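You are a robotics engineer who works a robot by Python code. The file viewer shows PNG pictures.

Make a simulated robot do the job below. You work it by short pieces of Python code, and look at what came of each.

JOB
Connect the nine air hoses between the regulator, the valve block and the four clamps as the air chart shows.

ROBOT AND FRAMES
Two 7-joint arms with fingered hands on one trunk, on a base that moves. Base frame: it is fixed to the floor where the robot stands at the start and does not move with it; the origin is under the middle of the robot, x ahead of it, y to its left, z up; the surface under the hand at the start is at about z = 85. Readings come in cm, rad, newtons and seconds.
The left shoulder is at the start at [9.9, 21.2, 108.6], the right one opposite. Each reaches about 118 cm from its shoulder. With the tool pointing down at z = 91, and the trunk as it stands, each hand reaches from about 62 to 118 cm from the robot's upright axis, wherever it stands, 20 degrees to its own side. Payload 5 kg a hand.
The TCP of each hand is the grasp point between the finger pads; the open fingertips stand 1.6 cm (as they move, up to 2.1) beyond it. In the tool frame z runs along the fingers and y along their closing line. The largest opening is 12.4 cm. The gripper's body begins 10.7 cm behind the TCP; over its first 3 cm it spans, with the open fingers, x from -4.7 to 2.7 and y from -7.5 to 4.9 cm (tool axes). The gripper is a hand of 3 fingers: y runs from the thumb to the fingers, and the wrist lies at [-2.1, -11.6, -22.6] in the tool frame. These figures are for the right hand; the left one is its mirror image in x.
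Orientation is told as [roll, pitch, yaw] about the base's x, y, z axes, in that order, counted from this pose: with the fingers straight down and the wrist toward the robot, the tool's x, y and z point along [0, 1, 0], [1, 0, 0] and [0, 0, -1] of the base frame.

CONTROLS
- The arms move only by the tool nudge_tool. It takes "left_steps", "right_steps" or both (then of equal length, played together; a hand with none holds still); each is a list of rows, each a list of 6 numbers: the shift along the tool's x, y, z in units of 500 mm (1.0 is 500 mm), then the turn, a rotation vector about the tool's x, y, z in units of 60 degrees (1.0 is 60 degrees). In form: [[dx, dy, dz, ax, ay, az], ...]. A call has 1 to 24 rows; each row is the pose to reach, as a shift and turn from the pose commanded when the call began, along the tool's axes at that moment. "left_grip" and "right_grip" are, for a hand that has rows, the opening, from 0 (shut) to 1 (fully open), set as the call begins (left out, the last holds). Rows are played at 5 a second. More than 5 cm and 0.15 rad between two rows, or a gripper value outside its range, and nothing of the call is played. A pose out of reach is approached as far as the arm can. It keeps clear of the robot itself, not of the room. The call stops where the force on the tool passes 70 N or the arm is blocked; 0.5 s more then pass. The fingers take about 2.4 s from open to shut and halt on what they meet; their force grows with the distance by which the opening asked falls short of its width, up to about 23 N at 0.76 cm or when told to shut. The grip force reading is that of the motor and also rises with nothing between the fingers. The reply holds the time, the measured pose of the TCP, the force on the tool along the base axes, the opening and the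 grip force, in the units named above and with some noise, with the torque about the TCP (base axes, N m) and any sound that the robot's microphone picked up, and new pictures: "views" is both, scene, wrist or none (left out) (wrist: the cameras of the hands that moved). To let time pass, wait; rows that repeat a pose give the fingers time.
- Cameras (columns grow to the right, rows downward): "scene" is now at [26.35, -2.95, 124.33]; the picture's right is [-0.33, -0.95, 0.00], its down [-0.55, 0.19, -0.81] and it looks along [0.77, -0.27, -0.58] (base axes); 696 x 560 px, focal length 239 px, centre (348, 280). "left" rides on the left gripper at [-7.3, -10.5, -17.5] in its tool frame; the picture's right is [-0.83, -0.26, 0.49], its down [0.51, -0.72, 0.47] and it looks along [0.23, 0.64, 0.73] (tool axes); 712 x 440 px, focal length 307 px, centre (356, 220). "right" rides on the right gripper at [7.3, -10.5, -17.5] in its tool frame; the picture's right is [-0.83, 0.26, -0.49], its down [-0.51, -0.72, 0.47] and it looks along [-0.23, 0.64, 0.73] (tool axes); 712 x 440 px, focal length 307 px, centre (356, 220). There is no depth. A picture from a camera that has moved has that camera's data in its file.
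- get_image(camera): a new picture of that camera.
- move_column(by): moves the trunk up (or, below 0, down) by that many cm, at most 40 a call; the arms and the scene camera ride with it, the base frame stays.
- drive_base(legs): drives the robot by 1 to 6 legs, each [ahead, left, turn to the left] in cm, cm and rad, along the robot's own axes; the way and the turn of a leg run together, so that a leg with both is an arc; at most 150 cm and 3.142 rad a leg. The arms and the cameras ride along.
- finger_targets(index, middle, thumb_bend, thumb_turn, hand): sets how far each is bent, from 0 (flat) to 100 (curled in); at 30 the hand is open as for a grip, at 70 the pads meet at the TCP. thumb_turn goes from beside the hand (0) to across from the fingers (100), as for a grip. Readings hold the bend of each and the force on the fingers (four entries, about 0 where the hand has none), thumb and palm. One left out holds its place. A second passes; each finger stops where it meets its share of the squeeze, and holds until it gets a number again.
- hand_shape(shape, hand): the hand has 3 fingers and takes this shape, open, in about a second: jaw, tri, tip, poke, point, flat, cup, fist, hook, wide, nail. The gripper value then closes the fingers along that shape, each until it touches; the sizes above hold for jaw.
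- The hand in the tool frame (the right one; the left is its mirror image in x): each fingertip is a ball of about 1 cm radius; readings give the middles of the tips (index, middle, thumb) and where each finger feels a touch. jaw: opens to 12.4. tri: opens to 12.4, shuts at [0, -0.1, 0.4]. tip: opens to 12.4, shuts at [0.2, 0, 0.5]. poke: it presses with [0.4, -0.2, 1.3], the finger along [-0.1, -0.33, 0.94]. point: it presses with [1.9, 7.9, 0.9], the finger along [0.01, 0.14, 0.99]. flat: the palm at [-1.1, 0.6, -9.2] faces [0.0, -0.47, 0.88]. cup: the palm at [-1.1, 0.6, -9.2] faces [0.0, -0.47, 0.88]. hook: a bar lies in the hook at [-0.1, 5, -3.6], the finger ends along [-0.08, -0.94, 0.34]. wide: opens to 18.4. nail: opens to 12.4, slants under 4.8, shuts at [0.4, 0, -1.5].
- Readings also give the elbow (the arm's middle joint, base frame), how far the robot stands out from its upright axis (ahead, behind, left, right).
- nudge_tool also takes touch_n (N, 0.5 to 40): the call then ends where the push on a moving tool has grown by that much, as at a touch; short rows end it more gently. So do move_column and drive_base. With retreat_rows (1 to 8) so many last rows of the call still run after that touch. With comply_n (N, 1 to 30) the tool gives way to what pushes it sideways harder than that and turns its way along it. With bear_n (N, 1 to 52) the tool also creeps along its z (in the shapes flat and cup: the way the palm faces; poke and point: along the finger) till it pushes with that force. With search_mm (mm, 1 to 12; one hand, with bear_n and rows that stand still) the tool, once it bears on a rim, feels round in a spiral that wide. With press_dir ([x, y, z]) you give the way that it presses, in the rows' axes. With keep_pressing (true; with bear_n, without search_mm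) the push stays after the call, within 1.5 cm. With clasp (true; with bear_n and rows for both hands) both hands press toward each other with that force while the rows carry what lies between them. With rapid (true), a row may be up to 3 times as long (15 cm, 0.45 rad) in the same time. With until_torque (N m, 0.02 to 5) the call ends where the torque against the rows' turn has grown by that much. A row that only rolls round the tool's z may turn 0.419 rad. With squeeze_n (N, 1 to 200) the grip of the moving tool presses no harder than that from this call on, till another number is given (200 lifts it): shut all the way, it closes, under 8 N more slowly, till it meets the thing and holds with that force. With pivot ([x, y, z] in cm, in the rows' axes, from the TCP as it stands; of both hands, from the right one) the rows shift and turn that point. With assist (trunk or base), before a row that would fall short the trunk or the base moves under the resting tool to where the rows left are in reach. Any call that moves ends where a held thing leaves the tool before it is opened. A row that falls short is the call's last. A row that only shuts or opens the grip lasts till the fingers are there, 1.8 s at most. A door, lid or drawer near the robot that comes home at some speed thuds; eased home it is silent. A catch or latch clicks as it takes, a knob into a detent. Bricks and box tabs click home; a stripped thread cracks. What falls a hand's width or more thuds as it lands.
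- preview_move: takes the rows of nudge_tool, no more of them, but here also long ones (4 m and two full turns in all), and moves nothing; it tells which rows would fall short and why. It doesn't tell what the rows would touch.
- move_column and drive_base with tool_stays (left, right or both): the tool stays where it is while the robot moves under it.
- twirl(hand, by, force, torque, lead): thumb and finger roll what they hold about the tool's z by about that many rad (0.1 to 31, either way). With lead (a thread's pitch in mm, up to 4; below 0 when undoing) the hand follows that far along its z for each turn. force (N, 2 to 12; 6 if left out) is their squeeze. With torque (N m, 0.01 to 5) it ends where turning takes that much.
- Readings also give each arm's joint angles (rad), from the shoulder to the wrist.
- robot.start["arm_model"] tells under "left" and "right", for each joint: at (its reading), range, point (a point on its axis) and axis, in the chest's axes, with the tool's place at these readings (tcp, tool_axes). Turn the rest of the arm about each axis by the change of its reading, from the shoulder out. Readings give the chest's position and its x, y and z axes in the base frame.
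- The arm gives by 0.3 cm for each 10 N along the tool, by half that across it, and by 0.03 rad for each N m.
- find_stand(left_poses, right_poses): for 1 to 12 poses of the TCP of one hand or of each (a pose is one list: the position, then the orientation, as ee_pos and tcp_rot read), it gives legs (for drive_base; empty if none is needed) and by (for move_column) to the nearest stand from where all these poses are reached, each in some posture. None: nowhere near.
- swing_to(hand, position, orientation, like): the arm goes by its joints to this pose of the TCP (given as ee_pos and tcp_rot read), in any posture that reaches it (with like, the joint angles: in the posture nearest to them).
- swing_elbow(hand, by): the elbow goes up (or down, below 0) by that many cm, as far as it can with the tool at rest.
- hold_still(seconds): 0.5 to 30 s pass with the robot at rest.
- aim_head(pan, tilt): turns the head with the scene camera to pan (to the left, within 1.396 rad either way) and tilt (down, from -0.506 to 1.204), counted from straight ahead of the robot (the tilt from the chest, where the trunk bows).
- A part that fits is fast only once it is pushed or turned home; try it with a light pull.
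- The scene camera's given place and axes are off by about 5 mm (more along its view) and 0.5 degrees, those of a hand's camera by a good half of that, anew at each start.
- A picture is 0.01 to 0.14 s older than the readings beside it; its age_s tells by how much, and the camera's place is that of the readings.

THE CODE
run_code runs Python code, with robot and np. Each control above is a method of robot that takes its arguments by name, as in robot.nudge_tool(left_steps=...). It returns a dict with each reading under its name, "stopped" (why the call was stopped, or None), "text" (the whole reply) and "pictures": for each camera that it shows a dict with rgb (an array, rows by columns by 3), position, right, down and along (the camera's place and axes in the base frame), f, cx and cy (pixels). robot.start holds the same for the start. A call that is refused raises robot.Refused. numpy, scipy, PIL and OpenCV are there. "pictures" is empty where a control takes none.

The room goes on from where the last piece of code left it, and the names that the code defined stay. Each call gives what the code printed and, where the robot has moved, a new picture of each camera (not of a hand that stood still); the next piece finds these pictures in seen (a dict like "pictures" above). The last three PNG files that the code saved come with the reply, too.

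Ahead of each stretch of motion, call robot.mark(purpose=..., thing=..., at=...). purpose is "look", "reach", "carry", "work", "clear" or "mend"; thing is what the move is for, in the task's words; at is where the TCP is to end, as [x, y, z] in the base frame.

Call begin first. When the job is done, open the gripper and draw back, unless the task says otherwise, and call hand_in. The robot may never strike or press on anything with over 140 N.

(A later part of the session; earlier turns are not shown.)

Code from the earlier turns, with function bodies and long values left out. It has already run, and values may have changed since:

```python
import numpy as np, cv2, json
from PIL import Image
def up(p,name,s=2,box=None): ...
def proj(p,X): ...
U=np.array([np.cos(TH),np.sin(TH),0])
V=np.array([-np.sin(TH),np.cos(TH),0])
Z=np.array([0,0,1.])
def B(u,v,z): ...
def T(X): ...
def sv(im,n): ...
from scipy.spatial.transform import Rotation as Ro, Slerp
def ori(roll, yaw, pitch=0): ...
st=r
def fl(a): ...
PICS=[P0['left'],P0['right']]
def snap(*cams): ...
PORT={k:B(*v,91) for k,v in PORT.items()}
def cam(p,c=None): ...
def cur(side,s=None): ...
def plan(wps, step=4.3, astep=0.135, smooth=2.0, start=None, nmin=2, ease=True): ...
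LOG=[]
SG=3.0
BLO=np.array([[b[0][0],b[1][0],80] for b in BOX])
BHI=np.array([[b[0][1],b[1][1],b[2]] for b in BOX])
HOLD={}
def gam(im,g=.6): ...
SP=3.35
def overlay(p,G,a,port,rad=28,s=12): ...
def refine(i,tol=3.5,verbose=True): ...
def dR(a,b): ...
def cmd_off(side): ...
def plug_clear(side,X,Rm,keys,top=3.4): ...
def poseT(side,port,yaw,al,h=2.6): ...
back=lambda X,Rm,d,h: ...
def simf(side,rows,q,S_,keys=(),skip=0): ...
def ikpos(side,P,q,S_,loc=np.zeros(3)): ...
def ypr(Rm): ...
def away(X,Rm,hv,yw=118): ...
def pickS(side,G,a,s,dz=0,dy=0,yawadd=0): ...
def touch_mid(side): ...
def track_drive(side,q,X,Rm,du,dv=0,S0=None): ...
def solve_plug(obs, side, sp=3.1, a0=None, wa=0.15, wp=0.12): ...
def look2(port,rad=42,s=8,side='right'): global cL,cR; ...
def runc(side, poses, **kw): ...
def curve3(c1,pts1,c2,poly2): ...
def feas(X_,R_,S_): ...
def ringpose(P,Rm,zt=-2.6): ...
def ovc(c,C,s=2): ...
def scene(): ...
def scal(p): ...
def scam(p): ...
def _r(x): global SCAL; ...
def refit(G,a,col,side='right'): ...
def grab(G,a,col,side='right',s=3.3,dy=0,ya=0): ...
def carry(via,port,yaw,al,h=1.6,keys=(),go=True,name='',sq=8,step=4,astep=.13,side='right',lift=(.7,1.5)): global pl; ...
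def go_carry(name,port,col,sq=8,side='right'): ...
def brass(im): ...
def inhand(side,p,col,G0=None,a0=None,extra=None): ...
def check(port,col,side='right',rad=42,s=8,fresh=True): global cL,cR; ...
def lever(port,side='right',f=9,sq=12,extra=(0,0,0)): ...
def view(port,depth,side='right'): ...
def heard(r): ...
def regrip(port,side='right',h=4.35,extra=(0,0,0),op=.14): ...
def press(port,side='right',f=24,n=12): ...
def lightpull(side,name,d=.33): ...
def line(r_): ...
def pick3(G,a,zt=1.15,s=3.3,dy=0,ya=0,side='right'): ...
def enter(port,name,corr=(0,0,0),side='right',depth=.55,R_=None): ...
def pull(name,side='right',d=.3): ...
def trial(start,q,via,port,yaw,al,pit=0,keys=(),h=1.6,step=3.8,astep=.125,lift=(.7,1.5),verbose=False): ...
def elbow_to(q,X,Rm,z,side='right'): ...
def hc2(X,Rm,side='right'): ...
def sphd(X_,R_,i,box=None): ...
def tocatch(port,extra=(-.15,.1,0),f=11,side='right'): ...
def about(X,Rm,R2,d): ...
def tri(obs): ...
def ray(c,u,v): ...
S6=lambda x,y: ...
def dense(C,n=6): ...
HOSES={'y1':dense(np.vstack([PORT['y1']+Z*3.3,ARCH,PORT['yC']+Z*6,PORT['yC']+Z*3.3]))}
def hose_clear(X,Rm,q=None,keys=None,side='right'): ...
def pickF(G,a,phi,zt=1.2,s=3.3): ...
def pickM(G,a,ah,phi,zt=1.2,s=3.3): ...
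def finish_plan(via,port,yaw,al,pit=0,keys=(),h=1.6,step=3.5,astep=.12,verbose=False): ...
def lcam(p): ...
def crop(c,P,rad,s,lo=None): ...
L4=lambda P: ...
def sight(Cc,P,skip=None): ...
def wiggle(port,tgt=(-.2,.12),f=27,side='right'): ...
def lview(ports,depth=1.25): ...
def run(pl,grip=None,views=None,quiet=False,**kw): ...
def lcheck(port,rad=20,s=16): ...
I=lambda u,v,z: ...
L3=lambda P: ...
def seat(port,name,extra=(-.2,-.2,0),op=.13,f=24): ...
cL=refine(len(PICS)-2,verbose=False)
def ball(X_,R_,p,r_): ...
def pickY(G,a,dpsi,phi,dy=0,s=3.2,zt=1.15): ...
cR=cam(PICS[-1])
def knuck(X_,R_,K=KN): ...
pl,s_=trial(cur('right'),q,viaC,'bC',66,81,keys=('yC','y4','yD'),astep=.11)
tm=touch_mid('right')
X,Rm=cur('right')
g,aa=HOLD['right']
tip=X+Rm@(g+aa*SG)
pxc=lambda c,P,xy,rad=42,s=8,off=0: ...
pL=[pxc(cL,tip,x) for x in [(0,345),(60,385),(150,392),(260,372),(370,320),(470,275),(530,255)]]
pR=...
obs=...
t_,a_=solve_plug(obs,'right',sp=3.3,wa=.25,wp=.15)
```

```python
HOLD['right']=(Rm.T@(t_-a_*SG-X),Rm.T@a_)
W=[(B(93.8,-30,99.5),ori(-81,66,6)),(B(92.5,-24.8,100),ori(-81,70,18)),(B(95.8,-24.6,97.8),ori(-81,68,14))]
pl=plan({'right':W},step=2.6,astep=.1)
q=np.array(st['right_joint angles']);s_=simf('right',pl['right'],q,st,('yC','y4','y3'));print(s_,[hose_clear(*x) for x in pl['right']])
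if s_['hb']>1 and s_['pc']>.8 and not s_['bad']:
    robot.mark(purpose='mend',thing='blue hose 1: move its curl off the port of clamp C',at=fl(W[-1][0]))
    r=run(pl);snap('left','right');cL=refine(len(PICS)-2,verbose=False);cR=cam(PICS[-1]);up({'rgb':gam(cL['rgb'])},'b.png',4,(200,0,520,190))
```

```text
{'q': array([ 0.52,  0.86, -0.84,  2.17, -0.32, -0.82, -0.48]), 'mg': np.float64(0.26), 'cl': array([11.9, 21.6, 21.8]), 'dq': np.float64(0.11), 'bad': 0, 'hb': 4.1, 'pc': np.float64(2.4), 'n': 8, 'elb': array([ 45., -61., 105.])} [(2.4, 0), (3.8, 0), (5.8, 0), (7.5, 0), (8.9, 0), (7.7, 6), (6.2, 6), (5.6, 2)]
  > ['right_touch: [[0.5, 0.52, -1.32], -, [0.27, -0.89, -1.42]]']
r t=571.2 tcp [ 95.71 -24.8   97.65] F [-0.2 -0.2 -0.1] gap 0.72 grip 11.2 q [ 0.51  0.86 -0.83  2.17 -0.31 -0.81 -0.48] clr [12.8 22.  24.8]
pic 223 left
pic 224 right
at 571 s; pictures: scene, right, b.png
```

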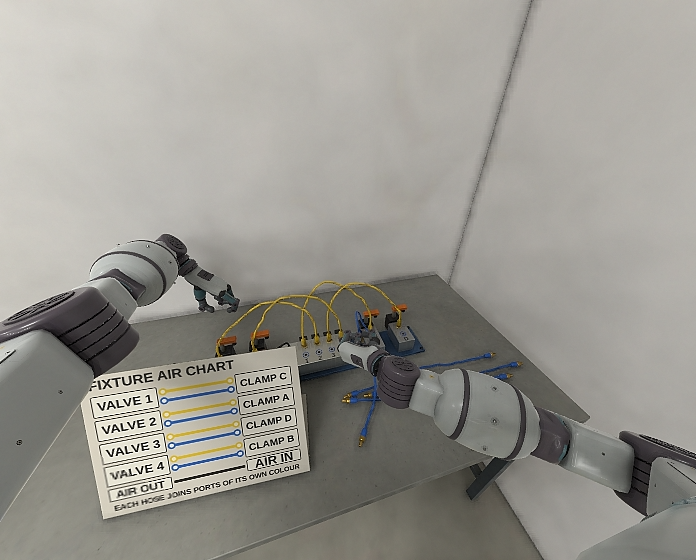

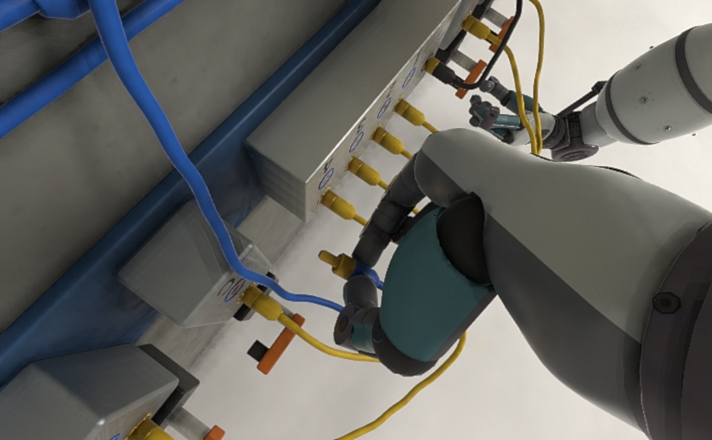

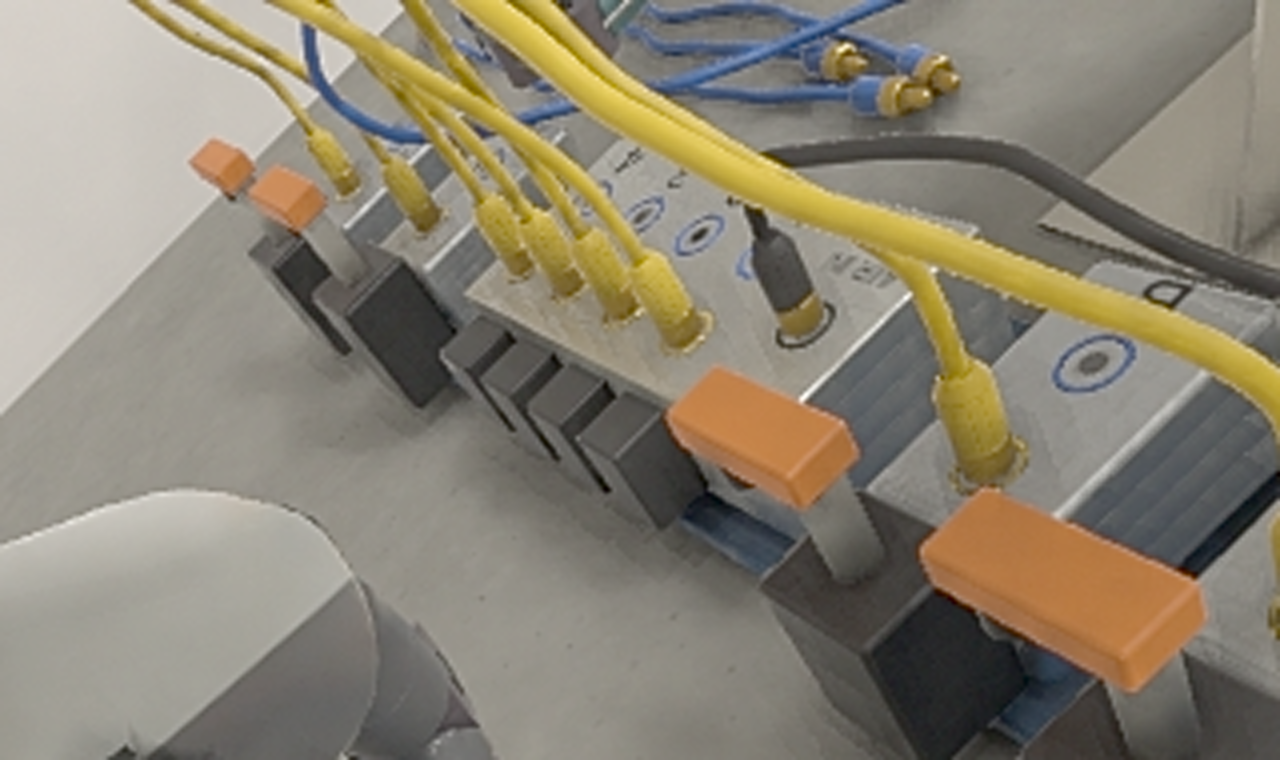

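```python
pL=[np.array([200+x/4-.4,y/4-.4]) for x,y in [(308,30),(315,75),(345,112),(385,133),(440,135),(500,122),(560,108),(640,90),(720,70),(800,38),(880,5)]]
pR=[(375,325),(345,308),(320,300),(285,296),(268,280),(245,272),(232,255),(215,220),(195,180),(160,125),(125,65),(103,5)]
H_=curve3(cL,pL,cR,pR)
print(BLO[:15].round(1).tolist());print(BHI[:15].round(1).tolist())
X,Rm=cur('right');g,aa=HOLD['right'];tip=X+Rm@(g+aa*SG);print(T(tip),T(Rm@aa))
g2,a2,_=inhand('right',PICS[-1],'b')
sv(np.hstack([overlay(cL,X+Rm@g,Rm@aa,PORT['bC'],42,8),overlay(cR,X+Rm@g,Rm@aa,PORT['bC'],42,8)]),'a.png')
```

```text
[100.5 -26.3 100.9] 0.1
[101.3 -26.4  99.6] 0.4
[101.1 -26.7  97.9] 0.2
[100.1 -27.4  96. ] 0.2
[ 97.8 -28.6  94. ] 0.4
[ 95.2 -28.5  92.6] 0.0
[ 92.3 -28.7  91.1] 0.2
[ 89.  -27.6  89.5] 0.2
[ 85.5 -26.7  88. ] 0.4
[ 81.7 -25.7  86.8] 0.5
[ 79.6 -24.7  86.7] 106.4
[[92.6, -22.4, 80.0], [102.3, -21.5, 80.0], [92.3, 14.9, 80.0], [102.0, 15.8, 80.0], [102.9, 12.6, 80.0], [92.4, 4.9, 80.0], [102.1, 5.8, 80.0], [103.0, 2.6, 80.0], [93.0, -33.0, 80.0], [102.7, -32.1, 80.0], [103.6, -35.3, 80.0], [93.1, -44.0, 80.0], [102.8, -43.1, 80.0], [103.7, -46.3, 80.0], [91.5, 25.3, 80.0]]
[[102.4, 0.3, 91.2], [104.8, -5.2, 90.3], [102.0, 21.1, 91.2], [106.5, 20.2, 92.3], [105.5, 19.3, 96.4], [102.1, 11.1, 91.2], [106.6, 10.2, 92.3], [105.6, 9.3, 96.4], [102.7, -26.8, 91.2], [107.2, -27.7, 92.3], [106.2, -28.6, 96.4], [102.8, -37.8, 91.2], [107.3, -38.7, 92.3], [106.3, -39.6, 96.4], [101.0, 30.6, 91.2]]
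[ 93.51 -25.48  94.6 ] [-0.27 -0.26 -0.93]
inhand G [ 0.7  -0.31 -1.21] a [ 1.   -0.05  0.  ] tip [ 3.7  -0.46 -1.2 ] touch [ 0.39 -0.18 -1.37] cost 0.89
at 571 s; pictures: a.png
```

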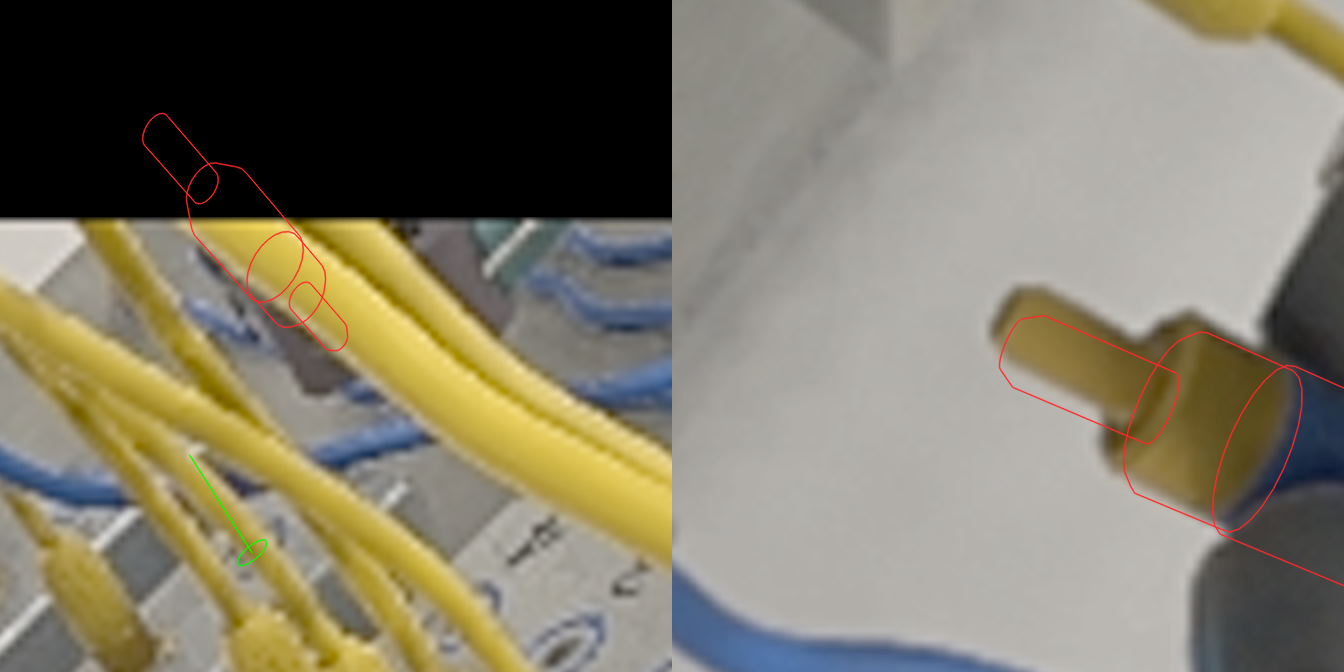

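```python
HOLD['right']=(g2,a2)
W=[(B(94.2,-20.0,98.0),ori(-81,72,18)),(B(96.3,-22.3,96.9),ori(-81,69,12))]
pl=plan({'right':W},step=2.2,astep=.1,smooth=1.4)
q=np.array(st['right_joint angles']);s_=simf('right',pl['right'],q,st,('yC','y4','y3','y2'));print(s_,[hose_clear(*x) for x in pl['right']],[T(x[0]).round(1) for x in pl['right']])
if s_['hb']>1 and s_['pc']>.8 and not s_['bad']:
    robot.mark(purpose='mend',thing='blue hose 1: move its curl off the port of clamp C',at=fl(W[-1][0]))
    r=run(pl);snap('left','right');cL=refine(len(PICS)-2,verbose=False);cR=cam(PICS[-1]);up({'rgb':gam(cL['rgb'])},'b.png',4,(200,0,520,190))
```

```text
{'q': array([ 0.51,  0.81, -0.84,  2.14, -0.35, -0.79, -0.48]), 'mg': np.float64(0.32), 'cl': array([ 9.2, 19.3, 25. ]), 'dq': np.float64(0.06), 'bad': 0, 'hb': 3.7, 'pc': np.float64(3.4), 'n': 6, 'elb': array([ 45., -59., 103.])} [(5.8, 6), (5.8, 6), (6.3, 6), (5.9, 1), (4.8, 6), (4.4, 6)] [array([ 95.5, -24.2,  97.7]), array([ 95. , -22.6,  97.8]), array([ 94.5, -20.9,  97.9]), array([ 94.9, -20.8,  97.6]), array([ 95.9, -21.9,  97.1]), array([ 96.3, -22.3,  96.9])]
  > ['right_touch: [[0.48, 0.51, -1.27], -, [0.22, -0.81, -1.41]]']
r t=572.9 tcp [ 96.21 -22.15  96.98] F [-0.1 -0.3  0. ] gap 0.72 grip 10.9 q [ 0.51  0.81 -0.84  2.14 -0.34 -0.79 -0.49] clr [11.3 19.8 26.7]
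pic 225 left
pic 226 right
at 573 s; pictures: scene, right, b.png
```

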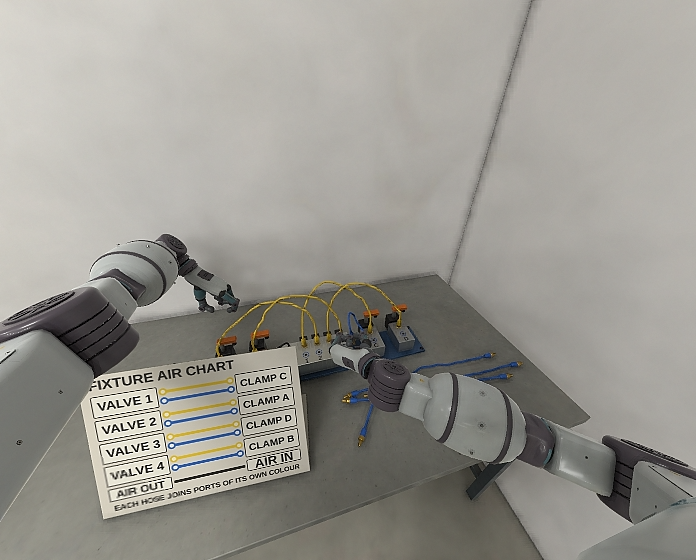

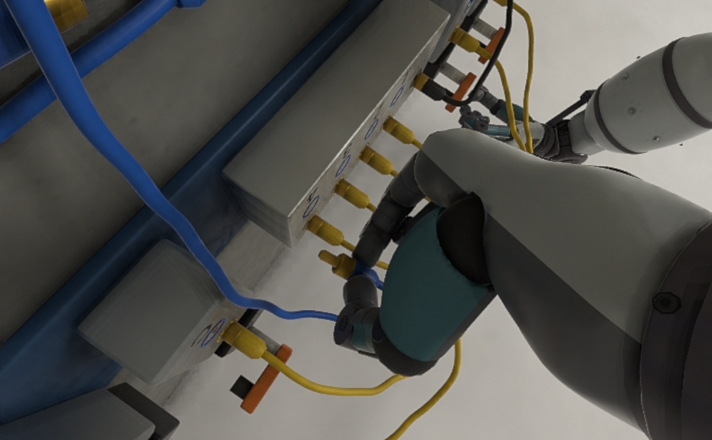

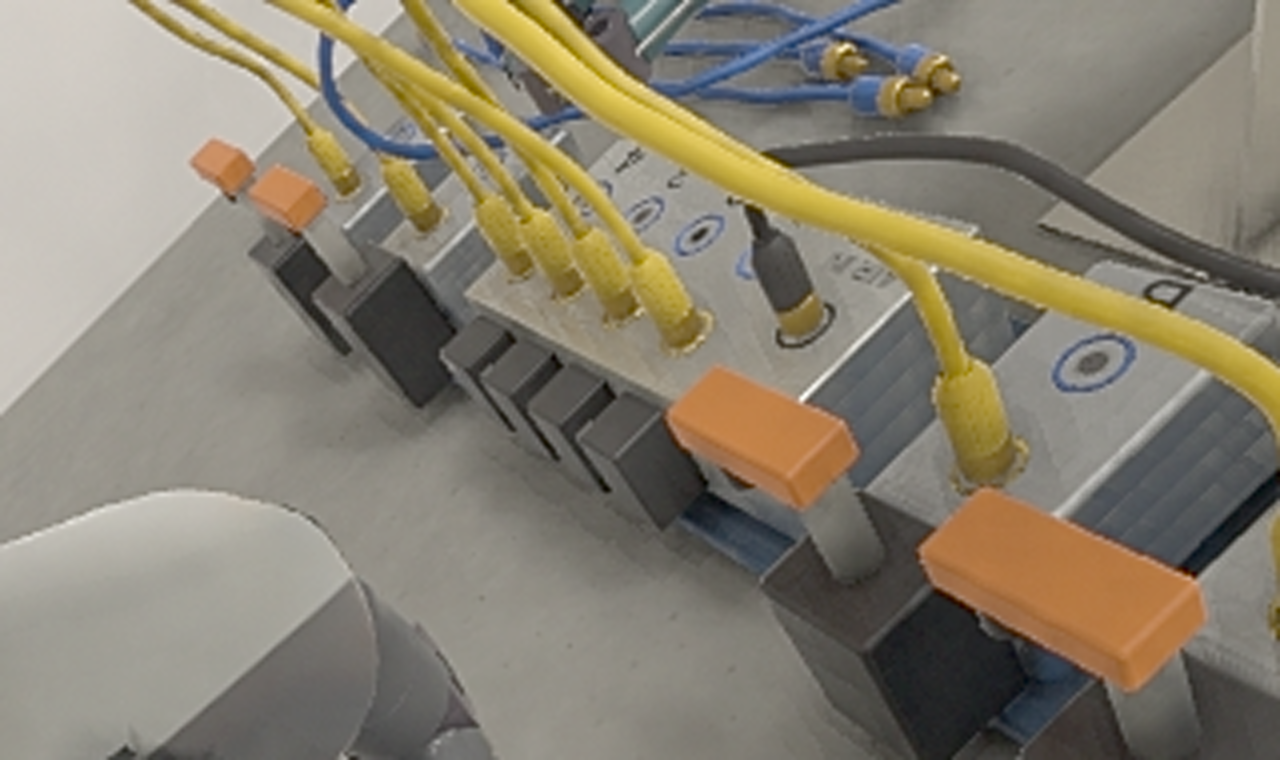

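```python
pL=[np.array([200+x/4-.4,y/4-.4]) for x,y in [(325,45),(328,90),(355,130),(400,150),(440,150),(500,136),(560,120),(660,92),(720,72),(800,38)]]
pR=[(375,330),(335,318),(310,314),(286,315),(268,305),(245,302),(230,294),(212,265),(190,240),(170,212),(135,180),(95,130),(60,70)]
H_=curve3(cL,pL,cR,pR)
```

```text
[100.8 -23.8 100.7] 0.5
[101.7 -24.2  99.5] 0.6
[101.6 -24.8  97.7] 0.6
[100.3 -25.7  95.7] 0.2
[ 98.7 -26.7  94.2] 0.0
[ 96.  -26.9  92.8] 0.1
[ 93.1 -27.4  91.2] 0.2
[ 88.7 -26.4  89.4] 0.0
[ 85.9 -25.9  88.3] 0.5
[ 82.  -25.1  87.1] 0.2
at 573 s; pictures: none, as the robot has not moved
```

```python
pl=finish_plan([(B(98.3,-24.6,96.9),ori(-81,68,9))],'bC',66,81,2,keys=('yC','y4','yD'),step=2.4,astep=.1,h=1.4)
robot.mark(purpose='carry',thing='blue hose 1 to clamp C blue port',at=fl(pl['right'][-1][0]))
r=run(pl);check('bC','b')
```

```text
{'q': array([ 0.35,  0.84, -0.63,  2.06, -0.49, -0.56, -0.22]), 'mg': np.float64(0.38), 'cl': array([13. , 20.7, 25. ]), 'dq': np.float64(0.06), 'bad': 0, 'hb': 3.5, 'pc': np.float64(1.7), 'n': 7, 'elb': array([ 40., -61., 103.])} hose (2.0, 0) | seated (1.3, 1, 8) pc 1.6 cl [19.5 26.3 25.9] [ 0.31  0.82 -0.61  2.03 -0.55 -0.53 -0.2 ] tilt 10
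  > ['right_touch: [[0.39, 0.41, -1.19], -, [0.4, -0.79, -1.36]]']
r t=574.6 tcp [ 98.22 -30.34  96.04] F [0.  0.8 0.3] gap 0.72 grip 11.0 q [ 0.35  0.85 -0.63  2.06 -0.51 -0.56 -0.21] clr [19.1 26.6 25. ]
pic 227 left
pic 228 right
inhand G [ 1.78 -0.69 -1.77] a [ 0.93 -0.28 -0.22] tip [ 4.58 -1.54 -2.42] touch [ 0.4  -0.19 -1.27] cost 11.00
own tip-port [-1.63 -0.58  0.87] [-0.45 -0.14 -0.88]
at 575 s; pictures: scene, right, a.png, b.png
```

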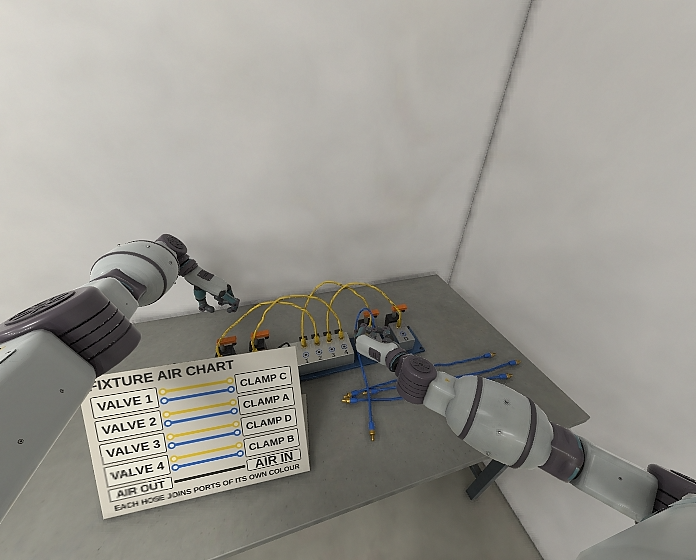

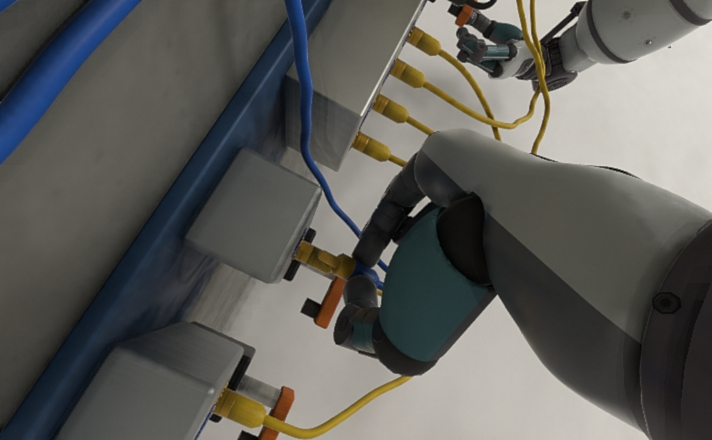

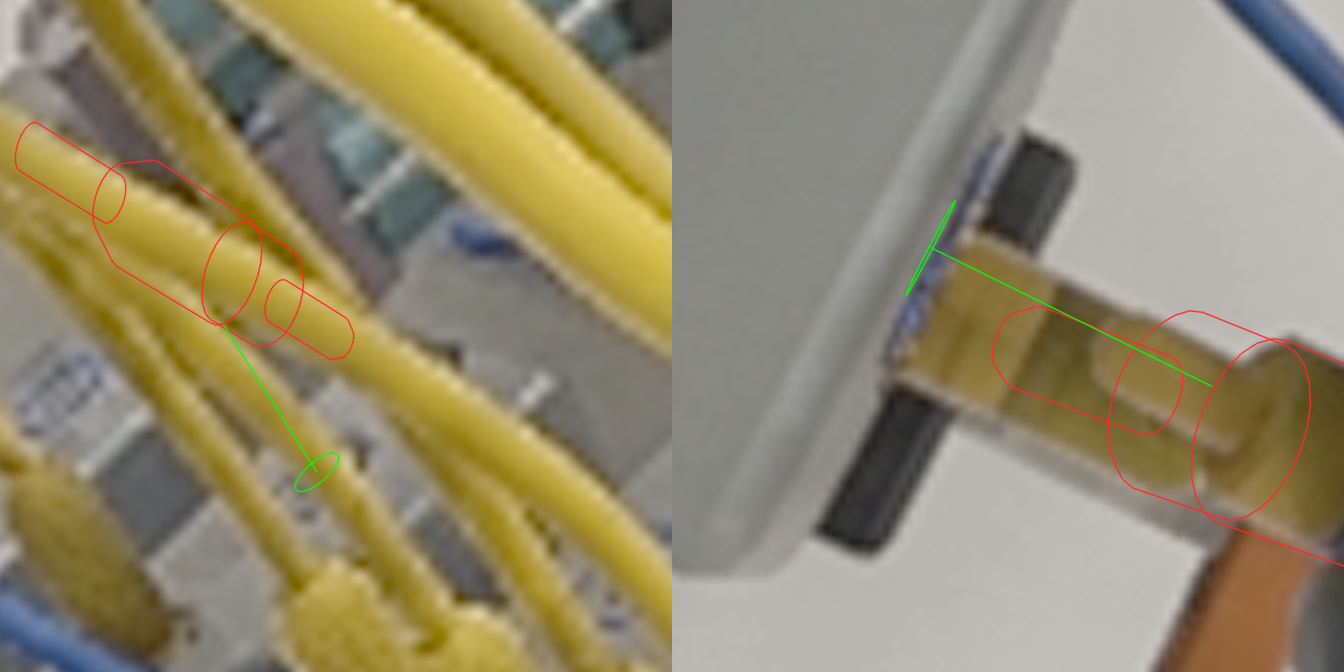

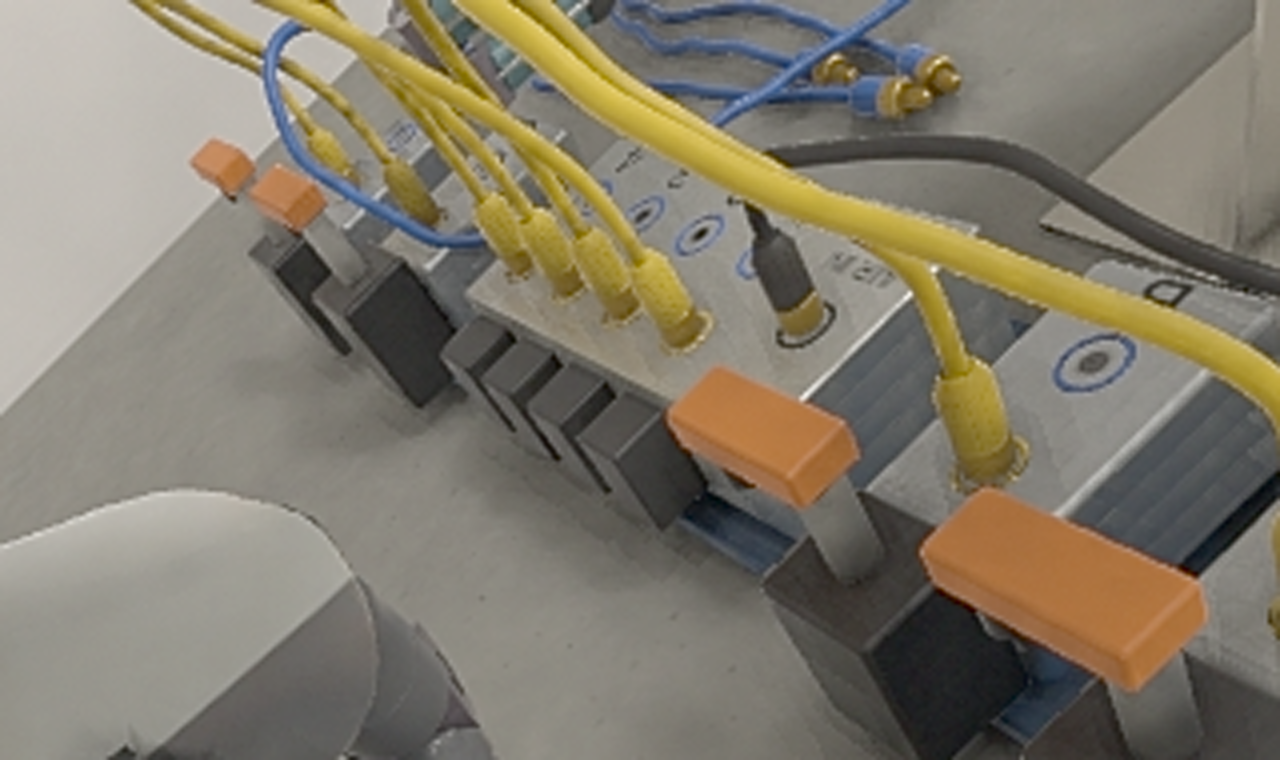

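```python
def rfit(pts,port,rad=42,s=8,off=672,sp=3.3,wa=.25,wp=.15):
    X,Rm=cur('right');g,aa=HOLD['right'];tip0=X+Rm@(g+aa*SG)
    obs=[(cR,np.floor(proj(cR,tip0))-rad+(np.array(xy,float)-[off,0])/s,d) for xy,d in pts]
    t_,a_=solve_plug(obs,'right',sp=sp,wa=wa,wp=wp);G=t_-a_*SG;HOLD['right']=(Rm.T@(G-X),Rm.T@a_);print('tip-port',T(t_-PORT[port]),T(a_))
    sv(np.hstack([overlay(cL,G,a_,PORT[port],42,8),overlay(cR,G,a_,PORT[port],42,8)]),'a.png')
rfit([((1112,346),0),((1252,412),1.3)],'bC')
```

```text
cost 0.1 tool tip [ 3.6  -0.43 -1.27] a [ 1.   -0.08  0.  ]
tip-port [ 0.   -0.06  1.64] [-0.18 -0.04 -0.98]
at 575 s; pictures: a.png
```

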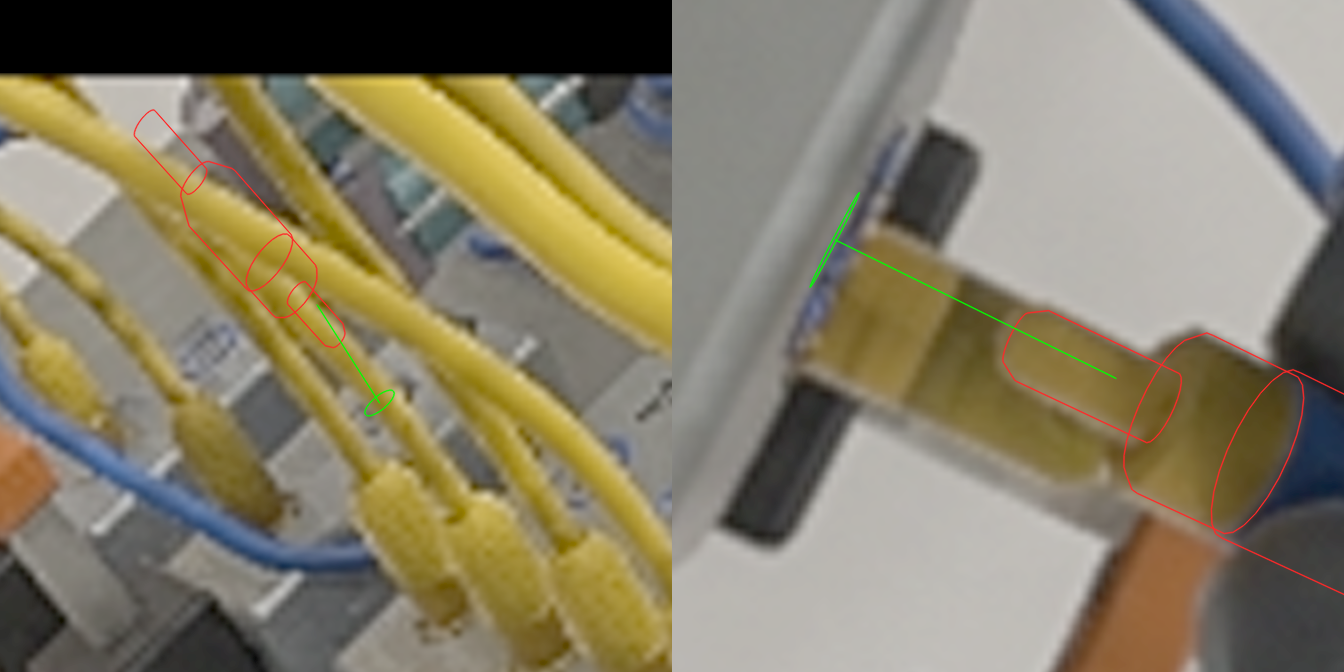

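```python
d=enter('bC','blue hose 1 into clamp C blue port',corr=(.28,.05,0),depth=.7)
```

```text
STOPPED: stopped in row 7 (right hand): the force on the tool changed by as much as was asked; the commanded pose now lies on the row's line, as far along as the tool got
  > ['right_touch: [[0.44, 0.51, -1.22], -, [0.41, -0.92, -1.37]]']
r t=577.5 tcp [ 97.88 -30.31  94.24] F [-0.3  0.1  0.3] gap 0.79 grip 10.6 q [ 0.32  0.82 -0.61  2.03 -0.56 -0.53 -0.2 ] clr [19.5 26.5 25.8]
  tip-port [-0.33 -0.04 -0.17]
at 577 s; pictures: scene, right
```

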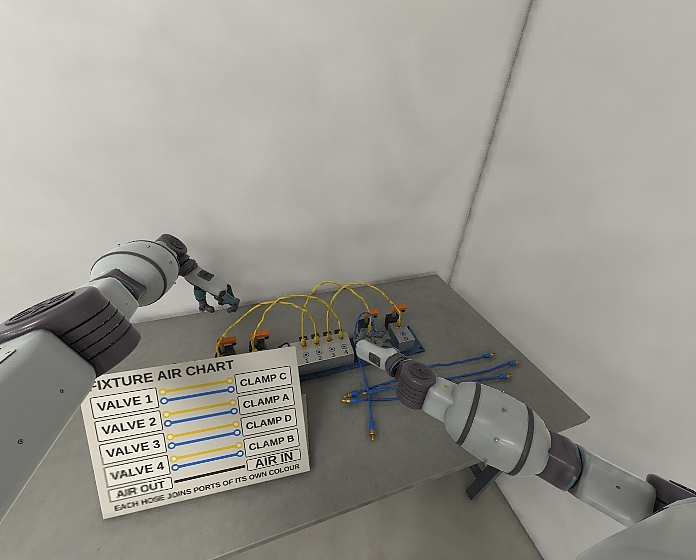

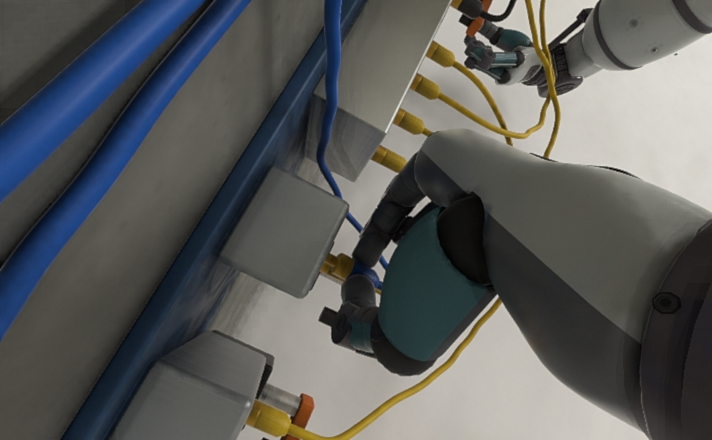

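```python
look2('bC');print(LOG[-1][2]['text'][:900])
X,Rm=cur('right');g,aa=HOLD['right'];tip=X+Rm@(g+aa*SG)
sv(np.hstack([crop(cL,tip,21,16),crop(cR,tip,42,8)]),'b.png')
```

```text
pic 229 left
pic 230 right
model tip-port [-0.33 -0.04 -0.17] [-0.18 -0.04 -0.98]
time: 577.5
left_ee_pos: [111.7, 38.8, 97.06]
left_tcp_rot: [-0.003, -0.004, -1.695]
left_wrist_force: [0.1, 0.7, -0.2]
left_torque: [0.0, 0.03, -0.02]
left_finger_gap: 4.43
left_grip_force: 0.0
left_shape: nail
left_bend: [66.0, 93.0, 47.0, 100.0]
left_finger forces: [0.0, 0.1, 0.0, 0.0, 0.0, 0.0]
left_fingertips: [[-0.37, 3.13, -1.49], [1.21, -0.35, -5.66], [-0.4, -3.28, -1.54]]
left_joint angles: [1.562, 0.265, -1.304, 0.246, 1.932, -1.642, -1.913]
left_elbow: [73.04, 38.36, 126.57]
right_ee_pos: [101.6, -13.3, 94.24]
right_tcp_rot: [-1.421, 0.034, 1.323]
right_wrist_force: [-0.3, 0.1, 0.3]
right_torque: [-0.01, 0.01, 0.02]
right_finger_gap: 0.79
right_grip_force: 10.6
right_shape: nail
right_bend: [75.0, 100.0, 50.0, 100.0]
right_finger forces: [9.8, 0.1, 0.1, 0.0, 9.4, 0.0]
right_fingertips: [[0.55, 1.19, -1.43], [-1.29, -0.32, -7.04], [0.42, -1.68, -1.58]]
right_touch: [[0.44, 0.51
at 577 s; pictures: a.png, b.png
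```

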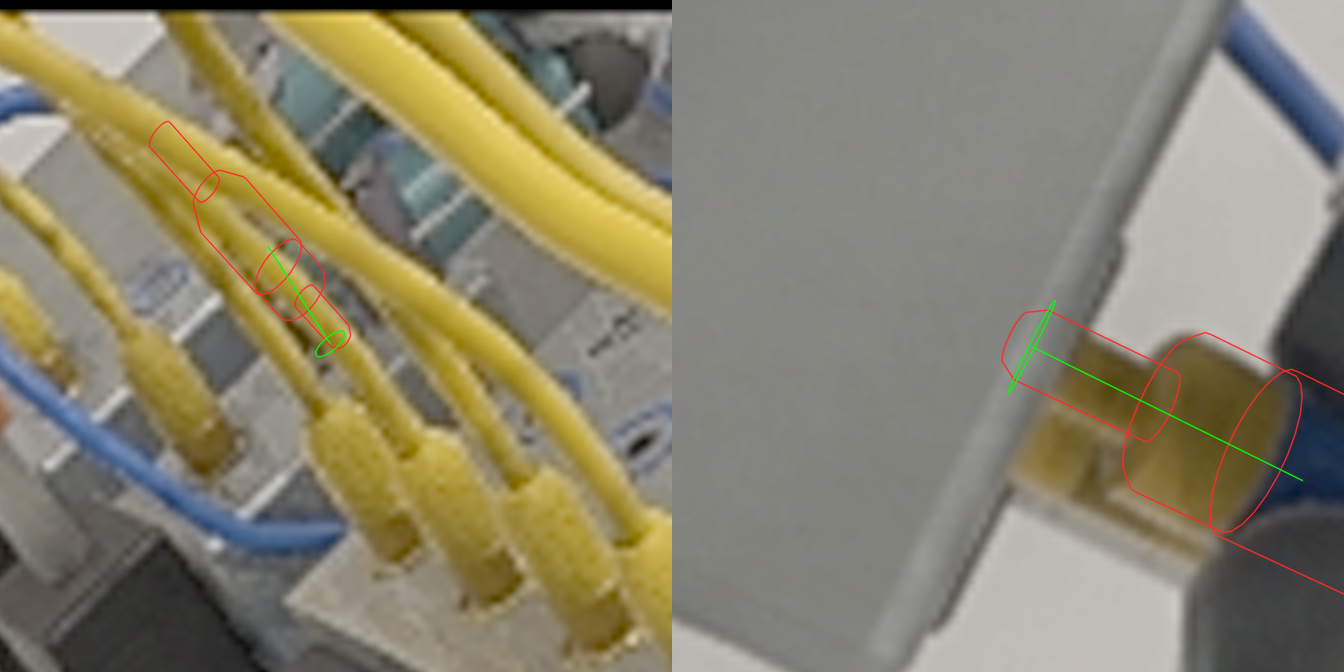

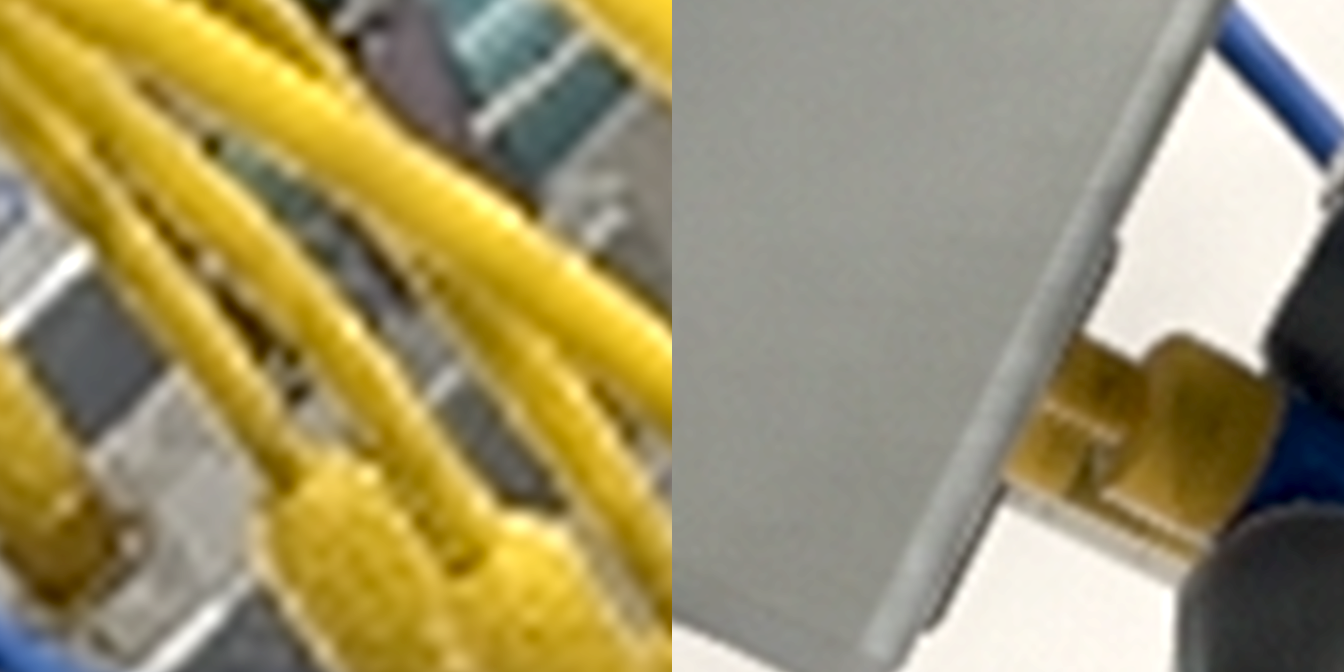

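```python
h2=HOSES['y2'];t2=T(h2);w=(t2[:,1]-t2[:,1].min())/np.ptp(t2[:,1]);HOSES['y4']=h2+V*(-8.4-1.6*w)[:,None]
for k,v in HOSES.items(): print(k,T(v[::max(1,len(v)//9)]).round(0).tolist())
XL,RL=cur('left');off=cL['position']-XL;print(T(XL),T(off))
ys=['y1','y2','y3','y4','IN','yB','yA','yC']
def score(Cc):
    out=[]
    for p_,pre in[('bC',[]),('b1',[]),('b2',['b1']),('b3',['b1','b2']),('b4',['b1','b2','b3']),('bD',['bC','b1','b2','b3']),('bA',[]),('bB',['bA'])]:
        out.append(min(sight(Cc,PORT[p_]+Z*h,ys+pre) for h in(.3,1.5)))
    return out
for du in(0,-3,-6,-9,-12,-15):
    for dz in(-5,0,4):
        print(du,dz,score(cL['position']+B(du,0,dz)))
```

```text
y1 [[100.0, -7.0, 94.0], [100.0, -7.0, 98.0], [104.0, -8.0, 102.0], [105.0, -10.0, 107.0], [107.0, -14.0, 110.0], [107.0, -17.0, 111.0], [106.0, -21.0, 109.0], [105.0, -26.0, 106.0], [103.0, -29.0, 103.0], [100.0, -30.0, 97.0]]
y2 [[100.0, 18.0, 94.0], [100.0, 18.0, 98.0], [103.0, 15.0, 101.0], [105.0, 12.0, 104.0], [106.0, 7.0, 107.0], [106.0, 3.0, 109.0], [106.0, -1.0, 108.0], [105.0, -5.0, 107.0], [103.0, -8.0, 104.0], [101.0, -10.0, 99.0]]
k [[98.0, -2.0, 94.0], [98.0, -1.0, 97.0], [97.0, 0.0, 99.0], [96.0, 3.0, 100.0], [97.0, 6.0, 101.0], [97.0, 9.0, 100.0], [96.0, 11.0, 98.0], [94.0, 14.0, 97.0], [92.0, 17.0, 96.0]]
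y3 [[100.0, -15.0, 94.0], [100.0, -16.0, 98.0], [102.0, -16.0, 101.0], [103.0, -17.0, 105.0], [105.0, -20.0, 109.0], [105.0, -23.0, 110.0], [105.0, -27.0, 110.0], [104.0, -33.0, 108.0], [103.0, -36.0, 105.0], [101.0, -40.0, 101.0], [101.0, -41.0, 96.0]]
y4 [[100.0, 8.0, 94.0], [100.0, 8.0, 98.0], [103.0, 5.0, 101.0], [105.0, 2.0, 104.0], [106.0, -2.0, 107.0], [106.0, -6.0, 109.0], [106.0, -10.0, 108.0], [105.0, -14.0, 107.0], [103.0, -16.0, 104.0], [101.0, -19.0, 99.0]]
[116.66  19.32  97.06] [-3.64 12.15 17.14]
0 -5 [np.float64(-0.1), np.float64(-0.5), np.float64(0.8), np.float64(-0.0), np.float64(0.0), np.float64(0.4), np.float64(1.5), np.float64(1.3)]
0 0 [np.float64(-0.2), np.float64(-0.5), np.float64(-0.2), np.float64(0.2), np.float64(-0.1), np.float64(-0.2), np.float64(1.6), np.float64(-0.3)]
0 4 [np.float64(-0.3), np.float64(-0.4), np.float64(0.4), np.float64(0.4), np.float64(0.1), np.float64(-0.1), np.float64(1.6), np.float64(0.3)]
-3 -5 [np.float64(-0.1), np.float64(-0.6), np.float64(0.4), np.float64(0.3), np.float64(0.2), np.float64(0.2), np.float64(1.8), np.float64(0.2)]
-3 0 [np.float64(0.3), np.float64(-0.6), np.float64(0.3), np.float64(0.4), np.float64(0.3), np.float64(-0.2), np.float64(1.8), np.float64(0.2)]
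-3 4 [np.float64(0.7), np.float64(-0.4), np.float64(0.6), np.float64(0.5), np.float64(0.4), np.float64(0.2), np.float64(1.9), np.float64(1.4)]
-6 -5 [np.float64(0.3), np.float64(-0.3), np.float64(-0.1), np.float64(0.1), np.float64(0.2), np.float64(0.2), np.float64(2.1), np.float64(0.1)]
-6 0 [np.float64(1.4), np.float64(-0.3), np.float64(0.3), np.float64(0.3), np.float64(0.2), np.float64(0.3), np.float64(2.1), np.float64(1.7)]
-6 4 [np.float64(1.6), np.float64(-0.2), np.float64(0.3), np.float64(0.3), np.float64(0.2), np.float64(1.0), np.float64(2.2), np.float64(2.7)]
-9 -5 [np.float64(1.3), np.float64(0.1), np.float64(-0.1), np.float64(0.0), np.float64(-0.0), np.float64(0.5), np.float64(2.5), np.float64(1.7)]
-9 0 [np.float64(1.8), np.float64(0.1), np.float64(-0.1), np.float64(0.0), np.float64(-0.0), np.float64(0.6), np.float64(2.5), np.float64(2.8)]
-9 4 [np.float64(2.1), np.float64(0.2), np.float64(0.1), np.float64(0.0), np.float64(-0.0), np.float64(0.9), np.float64(2.5), np.float64(2.3)]
-12 -5 [np.float64(2.1), np.float64(0.5), np.float64(-0.2), np.float64(-0.2), np.float64(-0.3), np.float64(0.1), np.float64(2.8), np.float64(3.0)]
-12 0 [np.float64(2.3), np.float64(0.5), np.float64(-0.2), np.float64(-0.2), np.float64(-0.3), np.float64(0.2), np.float64(2.8), np.float64(2.3)]
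-12 4 [np.float64(2.5), np.float64(0.5), np.float64(-0.2), np.float64(-0.2), np.float64(-0.3), np.float64(0.6), np.float64(2.8), np.float64(1.8)]
-15 -5 [np.float64(1.3), np.float64(0.2), np.float64(-0.5), np.float64(-0.5), np.float64(-0.5), np.float64(-0.3), np.float64(3.0), np.float64(2.4)]
-15 0 [np.float64(2.8), np.float64(-0.1), np.float64(-0.5), np.float64(-0.5), np.float64(-0.5), np.float64(-0.1), np.float64(3.0), np.float64(1.7)]
-15 4 [np.float64(3.0), np.float64(-0.1), np.float64(-0.5), np.float64(-0.5), np.float64(-0.5), np.float64(0.4), np.float64(3.0), np.float64(1.2)]
at 577 s; pictures: none, as the robot has not moved
```

```python
qL=np.array(st['left_joint angles']);oc=RL.T@off;Mc=RL.T@np.stack([cL['right'],cL['down'],cL['along']],1)
def lcam(X_,R_):
    M=R_@Mc;c=dict(cL);c.update(position=X_+R_@oc,right=M[:,0],down=M[:,1],along=M[:,2]);return c
def lcands(tgt):
    out=[]
    for rv in(0,-8,-16):
        for ru in(-8,0,8):
            for rz in(-10,0,10):
                R_=Ro.from_rotvec(np.radians(rv*V+ru*U+rz*Z)).as_matrix()@RL;X_=tgt-R_@oc;c=lcam(X_,R_)
                px=np.array([proj(c,PORT[k]+Z*h) for k in('bC','bD','b1','b4','bB','bA') for h in(0,4)]);mar=min(px.min(0).min(),712-px[:,0].max())
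                s_=simf('left',[(X_,R_)],qL,st);hc=hose_clear(X_,R_,s_['q'],side='left')[0]
                out.append((rv,ru,rz,round(mar),s_['bad'],s_['mg'],s_['cl'].tolist(),s_['hb'],hc,T(X_).round(1).tolist(),(X_,R_)))
    return out
cs=lcands(cL['position']+B(-6,0,3.5))
for c_ in cs: print(c_[:-1])
```

```text
(0, -8, -10, 130, 0, np.float64(0.37), [20.4, 7.0, 99.0], 8.1, 2.3, [108.3, 16.6, 102.5])
(0, -8, 0, 92, 0, np.float64(0.46), [21.5, 7.0, 99.0], 8.8, 3.6, [110.7, 17.1, 102.4])
(0, -8, 10, 56, 0, np.float64(0.56), [21.5, 7.1, 99.0], 9.0, 6.2, [112.9, 17.9, 102.4])
(0, 0, -10, 93, 0, np.float64(0.38), [20.5, 7.6, 99.0], 6.0, 1.5, [108.5, 18.9, 100.6])
(0, 0, 0, 52, 0, np.float64(0.47), [21.5, 7.6, 99.0], 6.9, 3.4, [110.7, 19.3, 100.6])
(0, 0, 10, 11, 0, np.float64(0.55), [21.5, 7.8, 99.0], 8.4, 6.1, [112.7, 20.1, 100.6])
(0, 8, -10, 50, 0, np.float64(0.39), [20.9, 8.1, 99.0], 4.1, 1.9, [108.7, 21.4, 99.0])
(0, 8, 0, 3, 0, np.float64(0.47), [21.5, 8.2, 99.0], 5.3, 4.2, [110.7, 21.8, 99.0])
(0, 8, 10, -43, 0, np.float64(0.55), [21.5, 8.4, 99.0], 6.9, 6.8, [112.5, 22.6, 99.1])
(-8, -8, -10, 115, 0, np.float64(0.48), [21.3, 7.6, 99.0], 8.8, 2.8, [110.5, 16.5, 103.0])
(-8, -8, 0, 75, 0, np.float64(0.57), [21.5, 7.7, 99.0], 9.0, 4.9, [112.9, 17.1, 103.1])
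(-8, -8, 10, 34, 0, np.float64(0.66), [21.4, 7.7, 99.0], 9.0, 7.7, [115.1, 18.1, 103.2])
(-8, 0, -10, 80, 0, np.float64(0.49), [21.5, 8.2, 99.0], 6.8, 2.4, [110.8, 18.7, 101.1])
(-8, 0, 0, 34, 0, np.float64(0.57), [21.5, 8.3, 99.0], 8.3, 4.9, [113.0, 19.3, 101.2])
(-8, 0, 10, -12, 0, np.float64(0.66), [21.5, 8.4, 99.0], 9.0, 7.8, [115.0, 20.3, 101.4])
(-8, 8, -10, 38, 0, np.float64(0.5), [21.5, 8.8, 99.0], 5.3, 3.3, [111.2, 21.1, 99.5])
(-8, 8, 0, -14, 0, np.float64(0.58), [21.5, 8.9, 99.0], 7.0, 5.6, [113.1, 21.8, 99.7])
(-8, 8, 10, -68, 0, np.float64(0.65), [21.5, 9.1, 99.0], 9.0, 8.1, [114.9, 22.8, 99.9])
(-16, -8, -10, 99, 0, np.float64(0.58), [21.4, 8.0, 99.0], 9.0, 3.7, [112.6, 16.3, 103.8])
(-16, -8, 0, 55, 0, np.float64(0.67), [21.4, 8.1, 99.0], 9.0, 6.2, [115.0, 17.2, 104.1])
(-16, -8, 10, 9, 0, np.float64(0.77), [21.4, 8.2, 99.0], 9.0, 9.2, [117.2, 18.4, 104.3])
(-16, 0, -10, 65, 0, np.float64(0.6), [21.4, 8.6, 99.0], 8.2, 3.7, [113.1, 18.5, 101.9])
(-16, 0, 0, 15, 0, np.float64(0.68), [21.4, 8.8, 99.0], 9.0, 6.5, [115.2, 19.3, 102.2])
(-16, 0, 10, -38, 0, np.float64(0.77), [21.4, 8.9, 99.0], 9.0, 9.4, [117.2, 20.5, 102.5])
(-16, 8, -10, 24, 0, np.float64(0.61), [21.4, 9.2, 99.0], 6.9, 4.5, [113.5, 20.9, 100.4])
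(-16, 8, 0, -33, 0, np.float64(0.69), [21.4, 9.4, 99.0], 8.9, 6.7, [115.5, 21.7, 100.7])
(-16, 8, 10, -95, 0, np.float64(0.76), [21.4, 9.6, 99.0], 9.0, 9.3, [117.2, 22.9, 101.1])
at 577 s; pictures: none, as the robot has not moved
```

```python
tg=[c_ for c_ in cs if c_[:3]==(-8,-8,0)][0][-1]
pl=plan({'left':[tg]},step=2.5,astep=.08)
robot.mark(purpose='look',thing='blue ports past the yellow arches',at=fl(tg[0]))
r=run(pl);look2('bC');up({'rgb':gam(cL['rgb'])},'b.png',3,(200,0,620,260))
lcheck('bC');Image.open('a.png').save('c.png');look2('bC')
```

```text
l t=578.9 tcp [112.86  17.07 103.16] F [-0.9 -0.6  0. ] gap 4.43 grip 0.1 q [ 1.47  0.61 -1.2   0.96  2.   -1.44 -1.67] clr [ 21.5   7.7 103. ]
pic 231 left
pic 232 right
model tip-port [-0.28  0.   -0.15] [-0.18 -0.04 -0.98]
pic 233 left
pic 234 left
pic 235 right
model tip-port [-0.28  0.   -0.15] [-0.18 -0.04 -0.98]
at 579 s; pictures: scene, left, b.png, c.png, a.png
```

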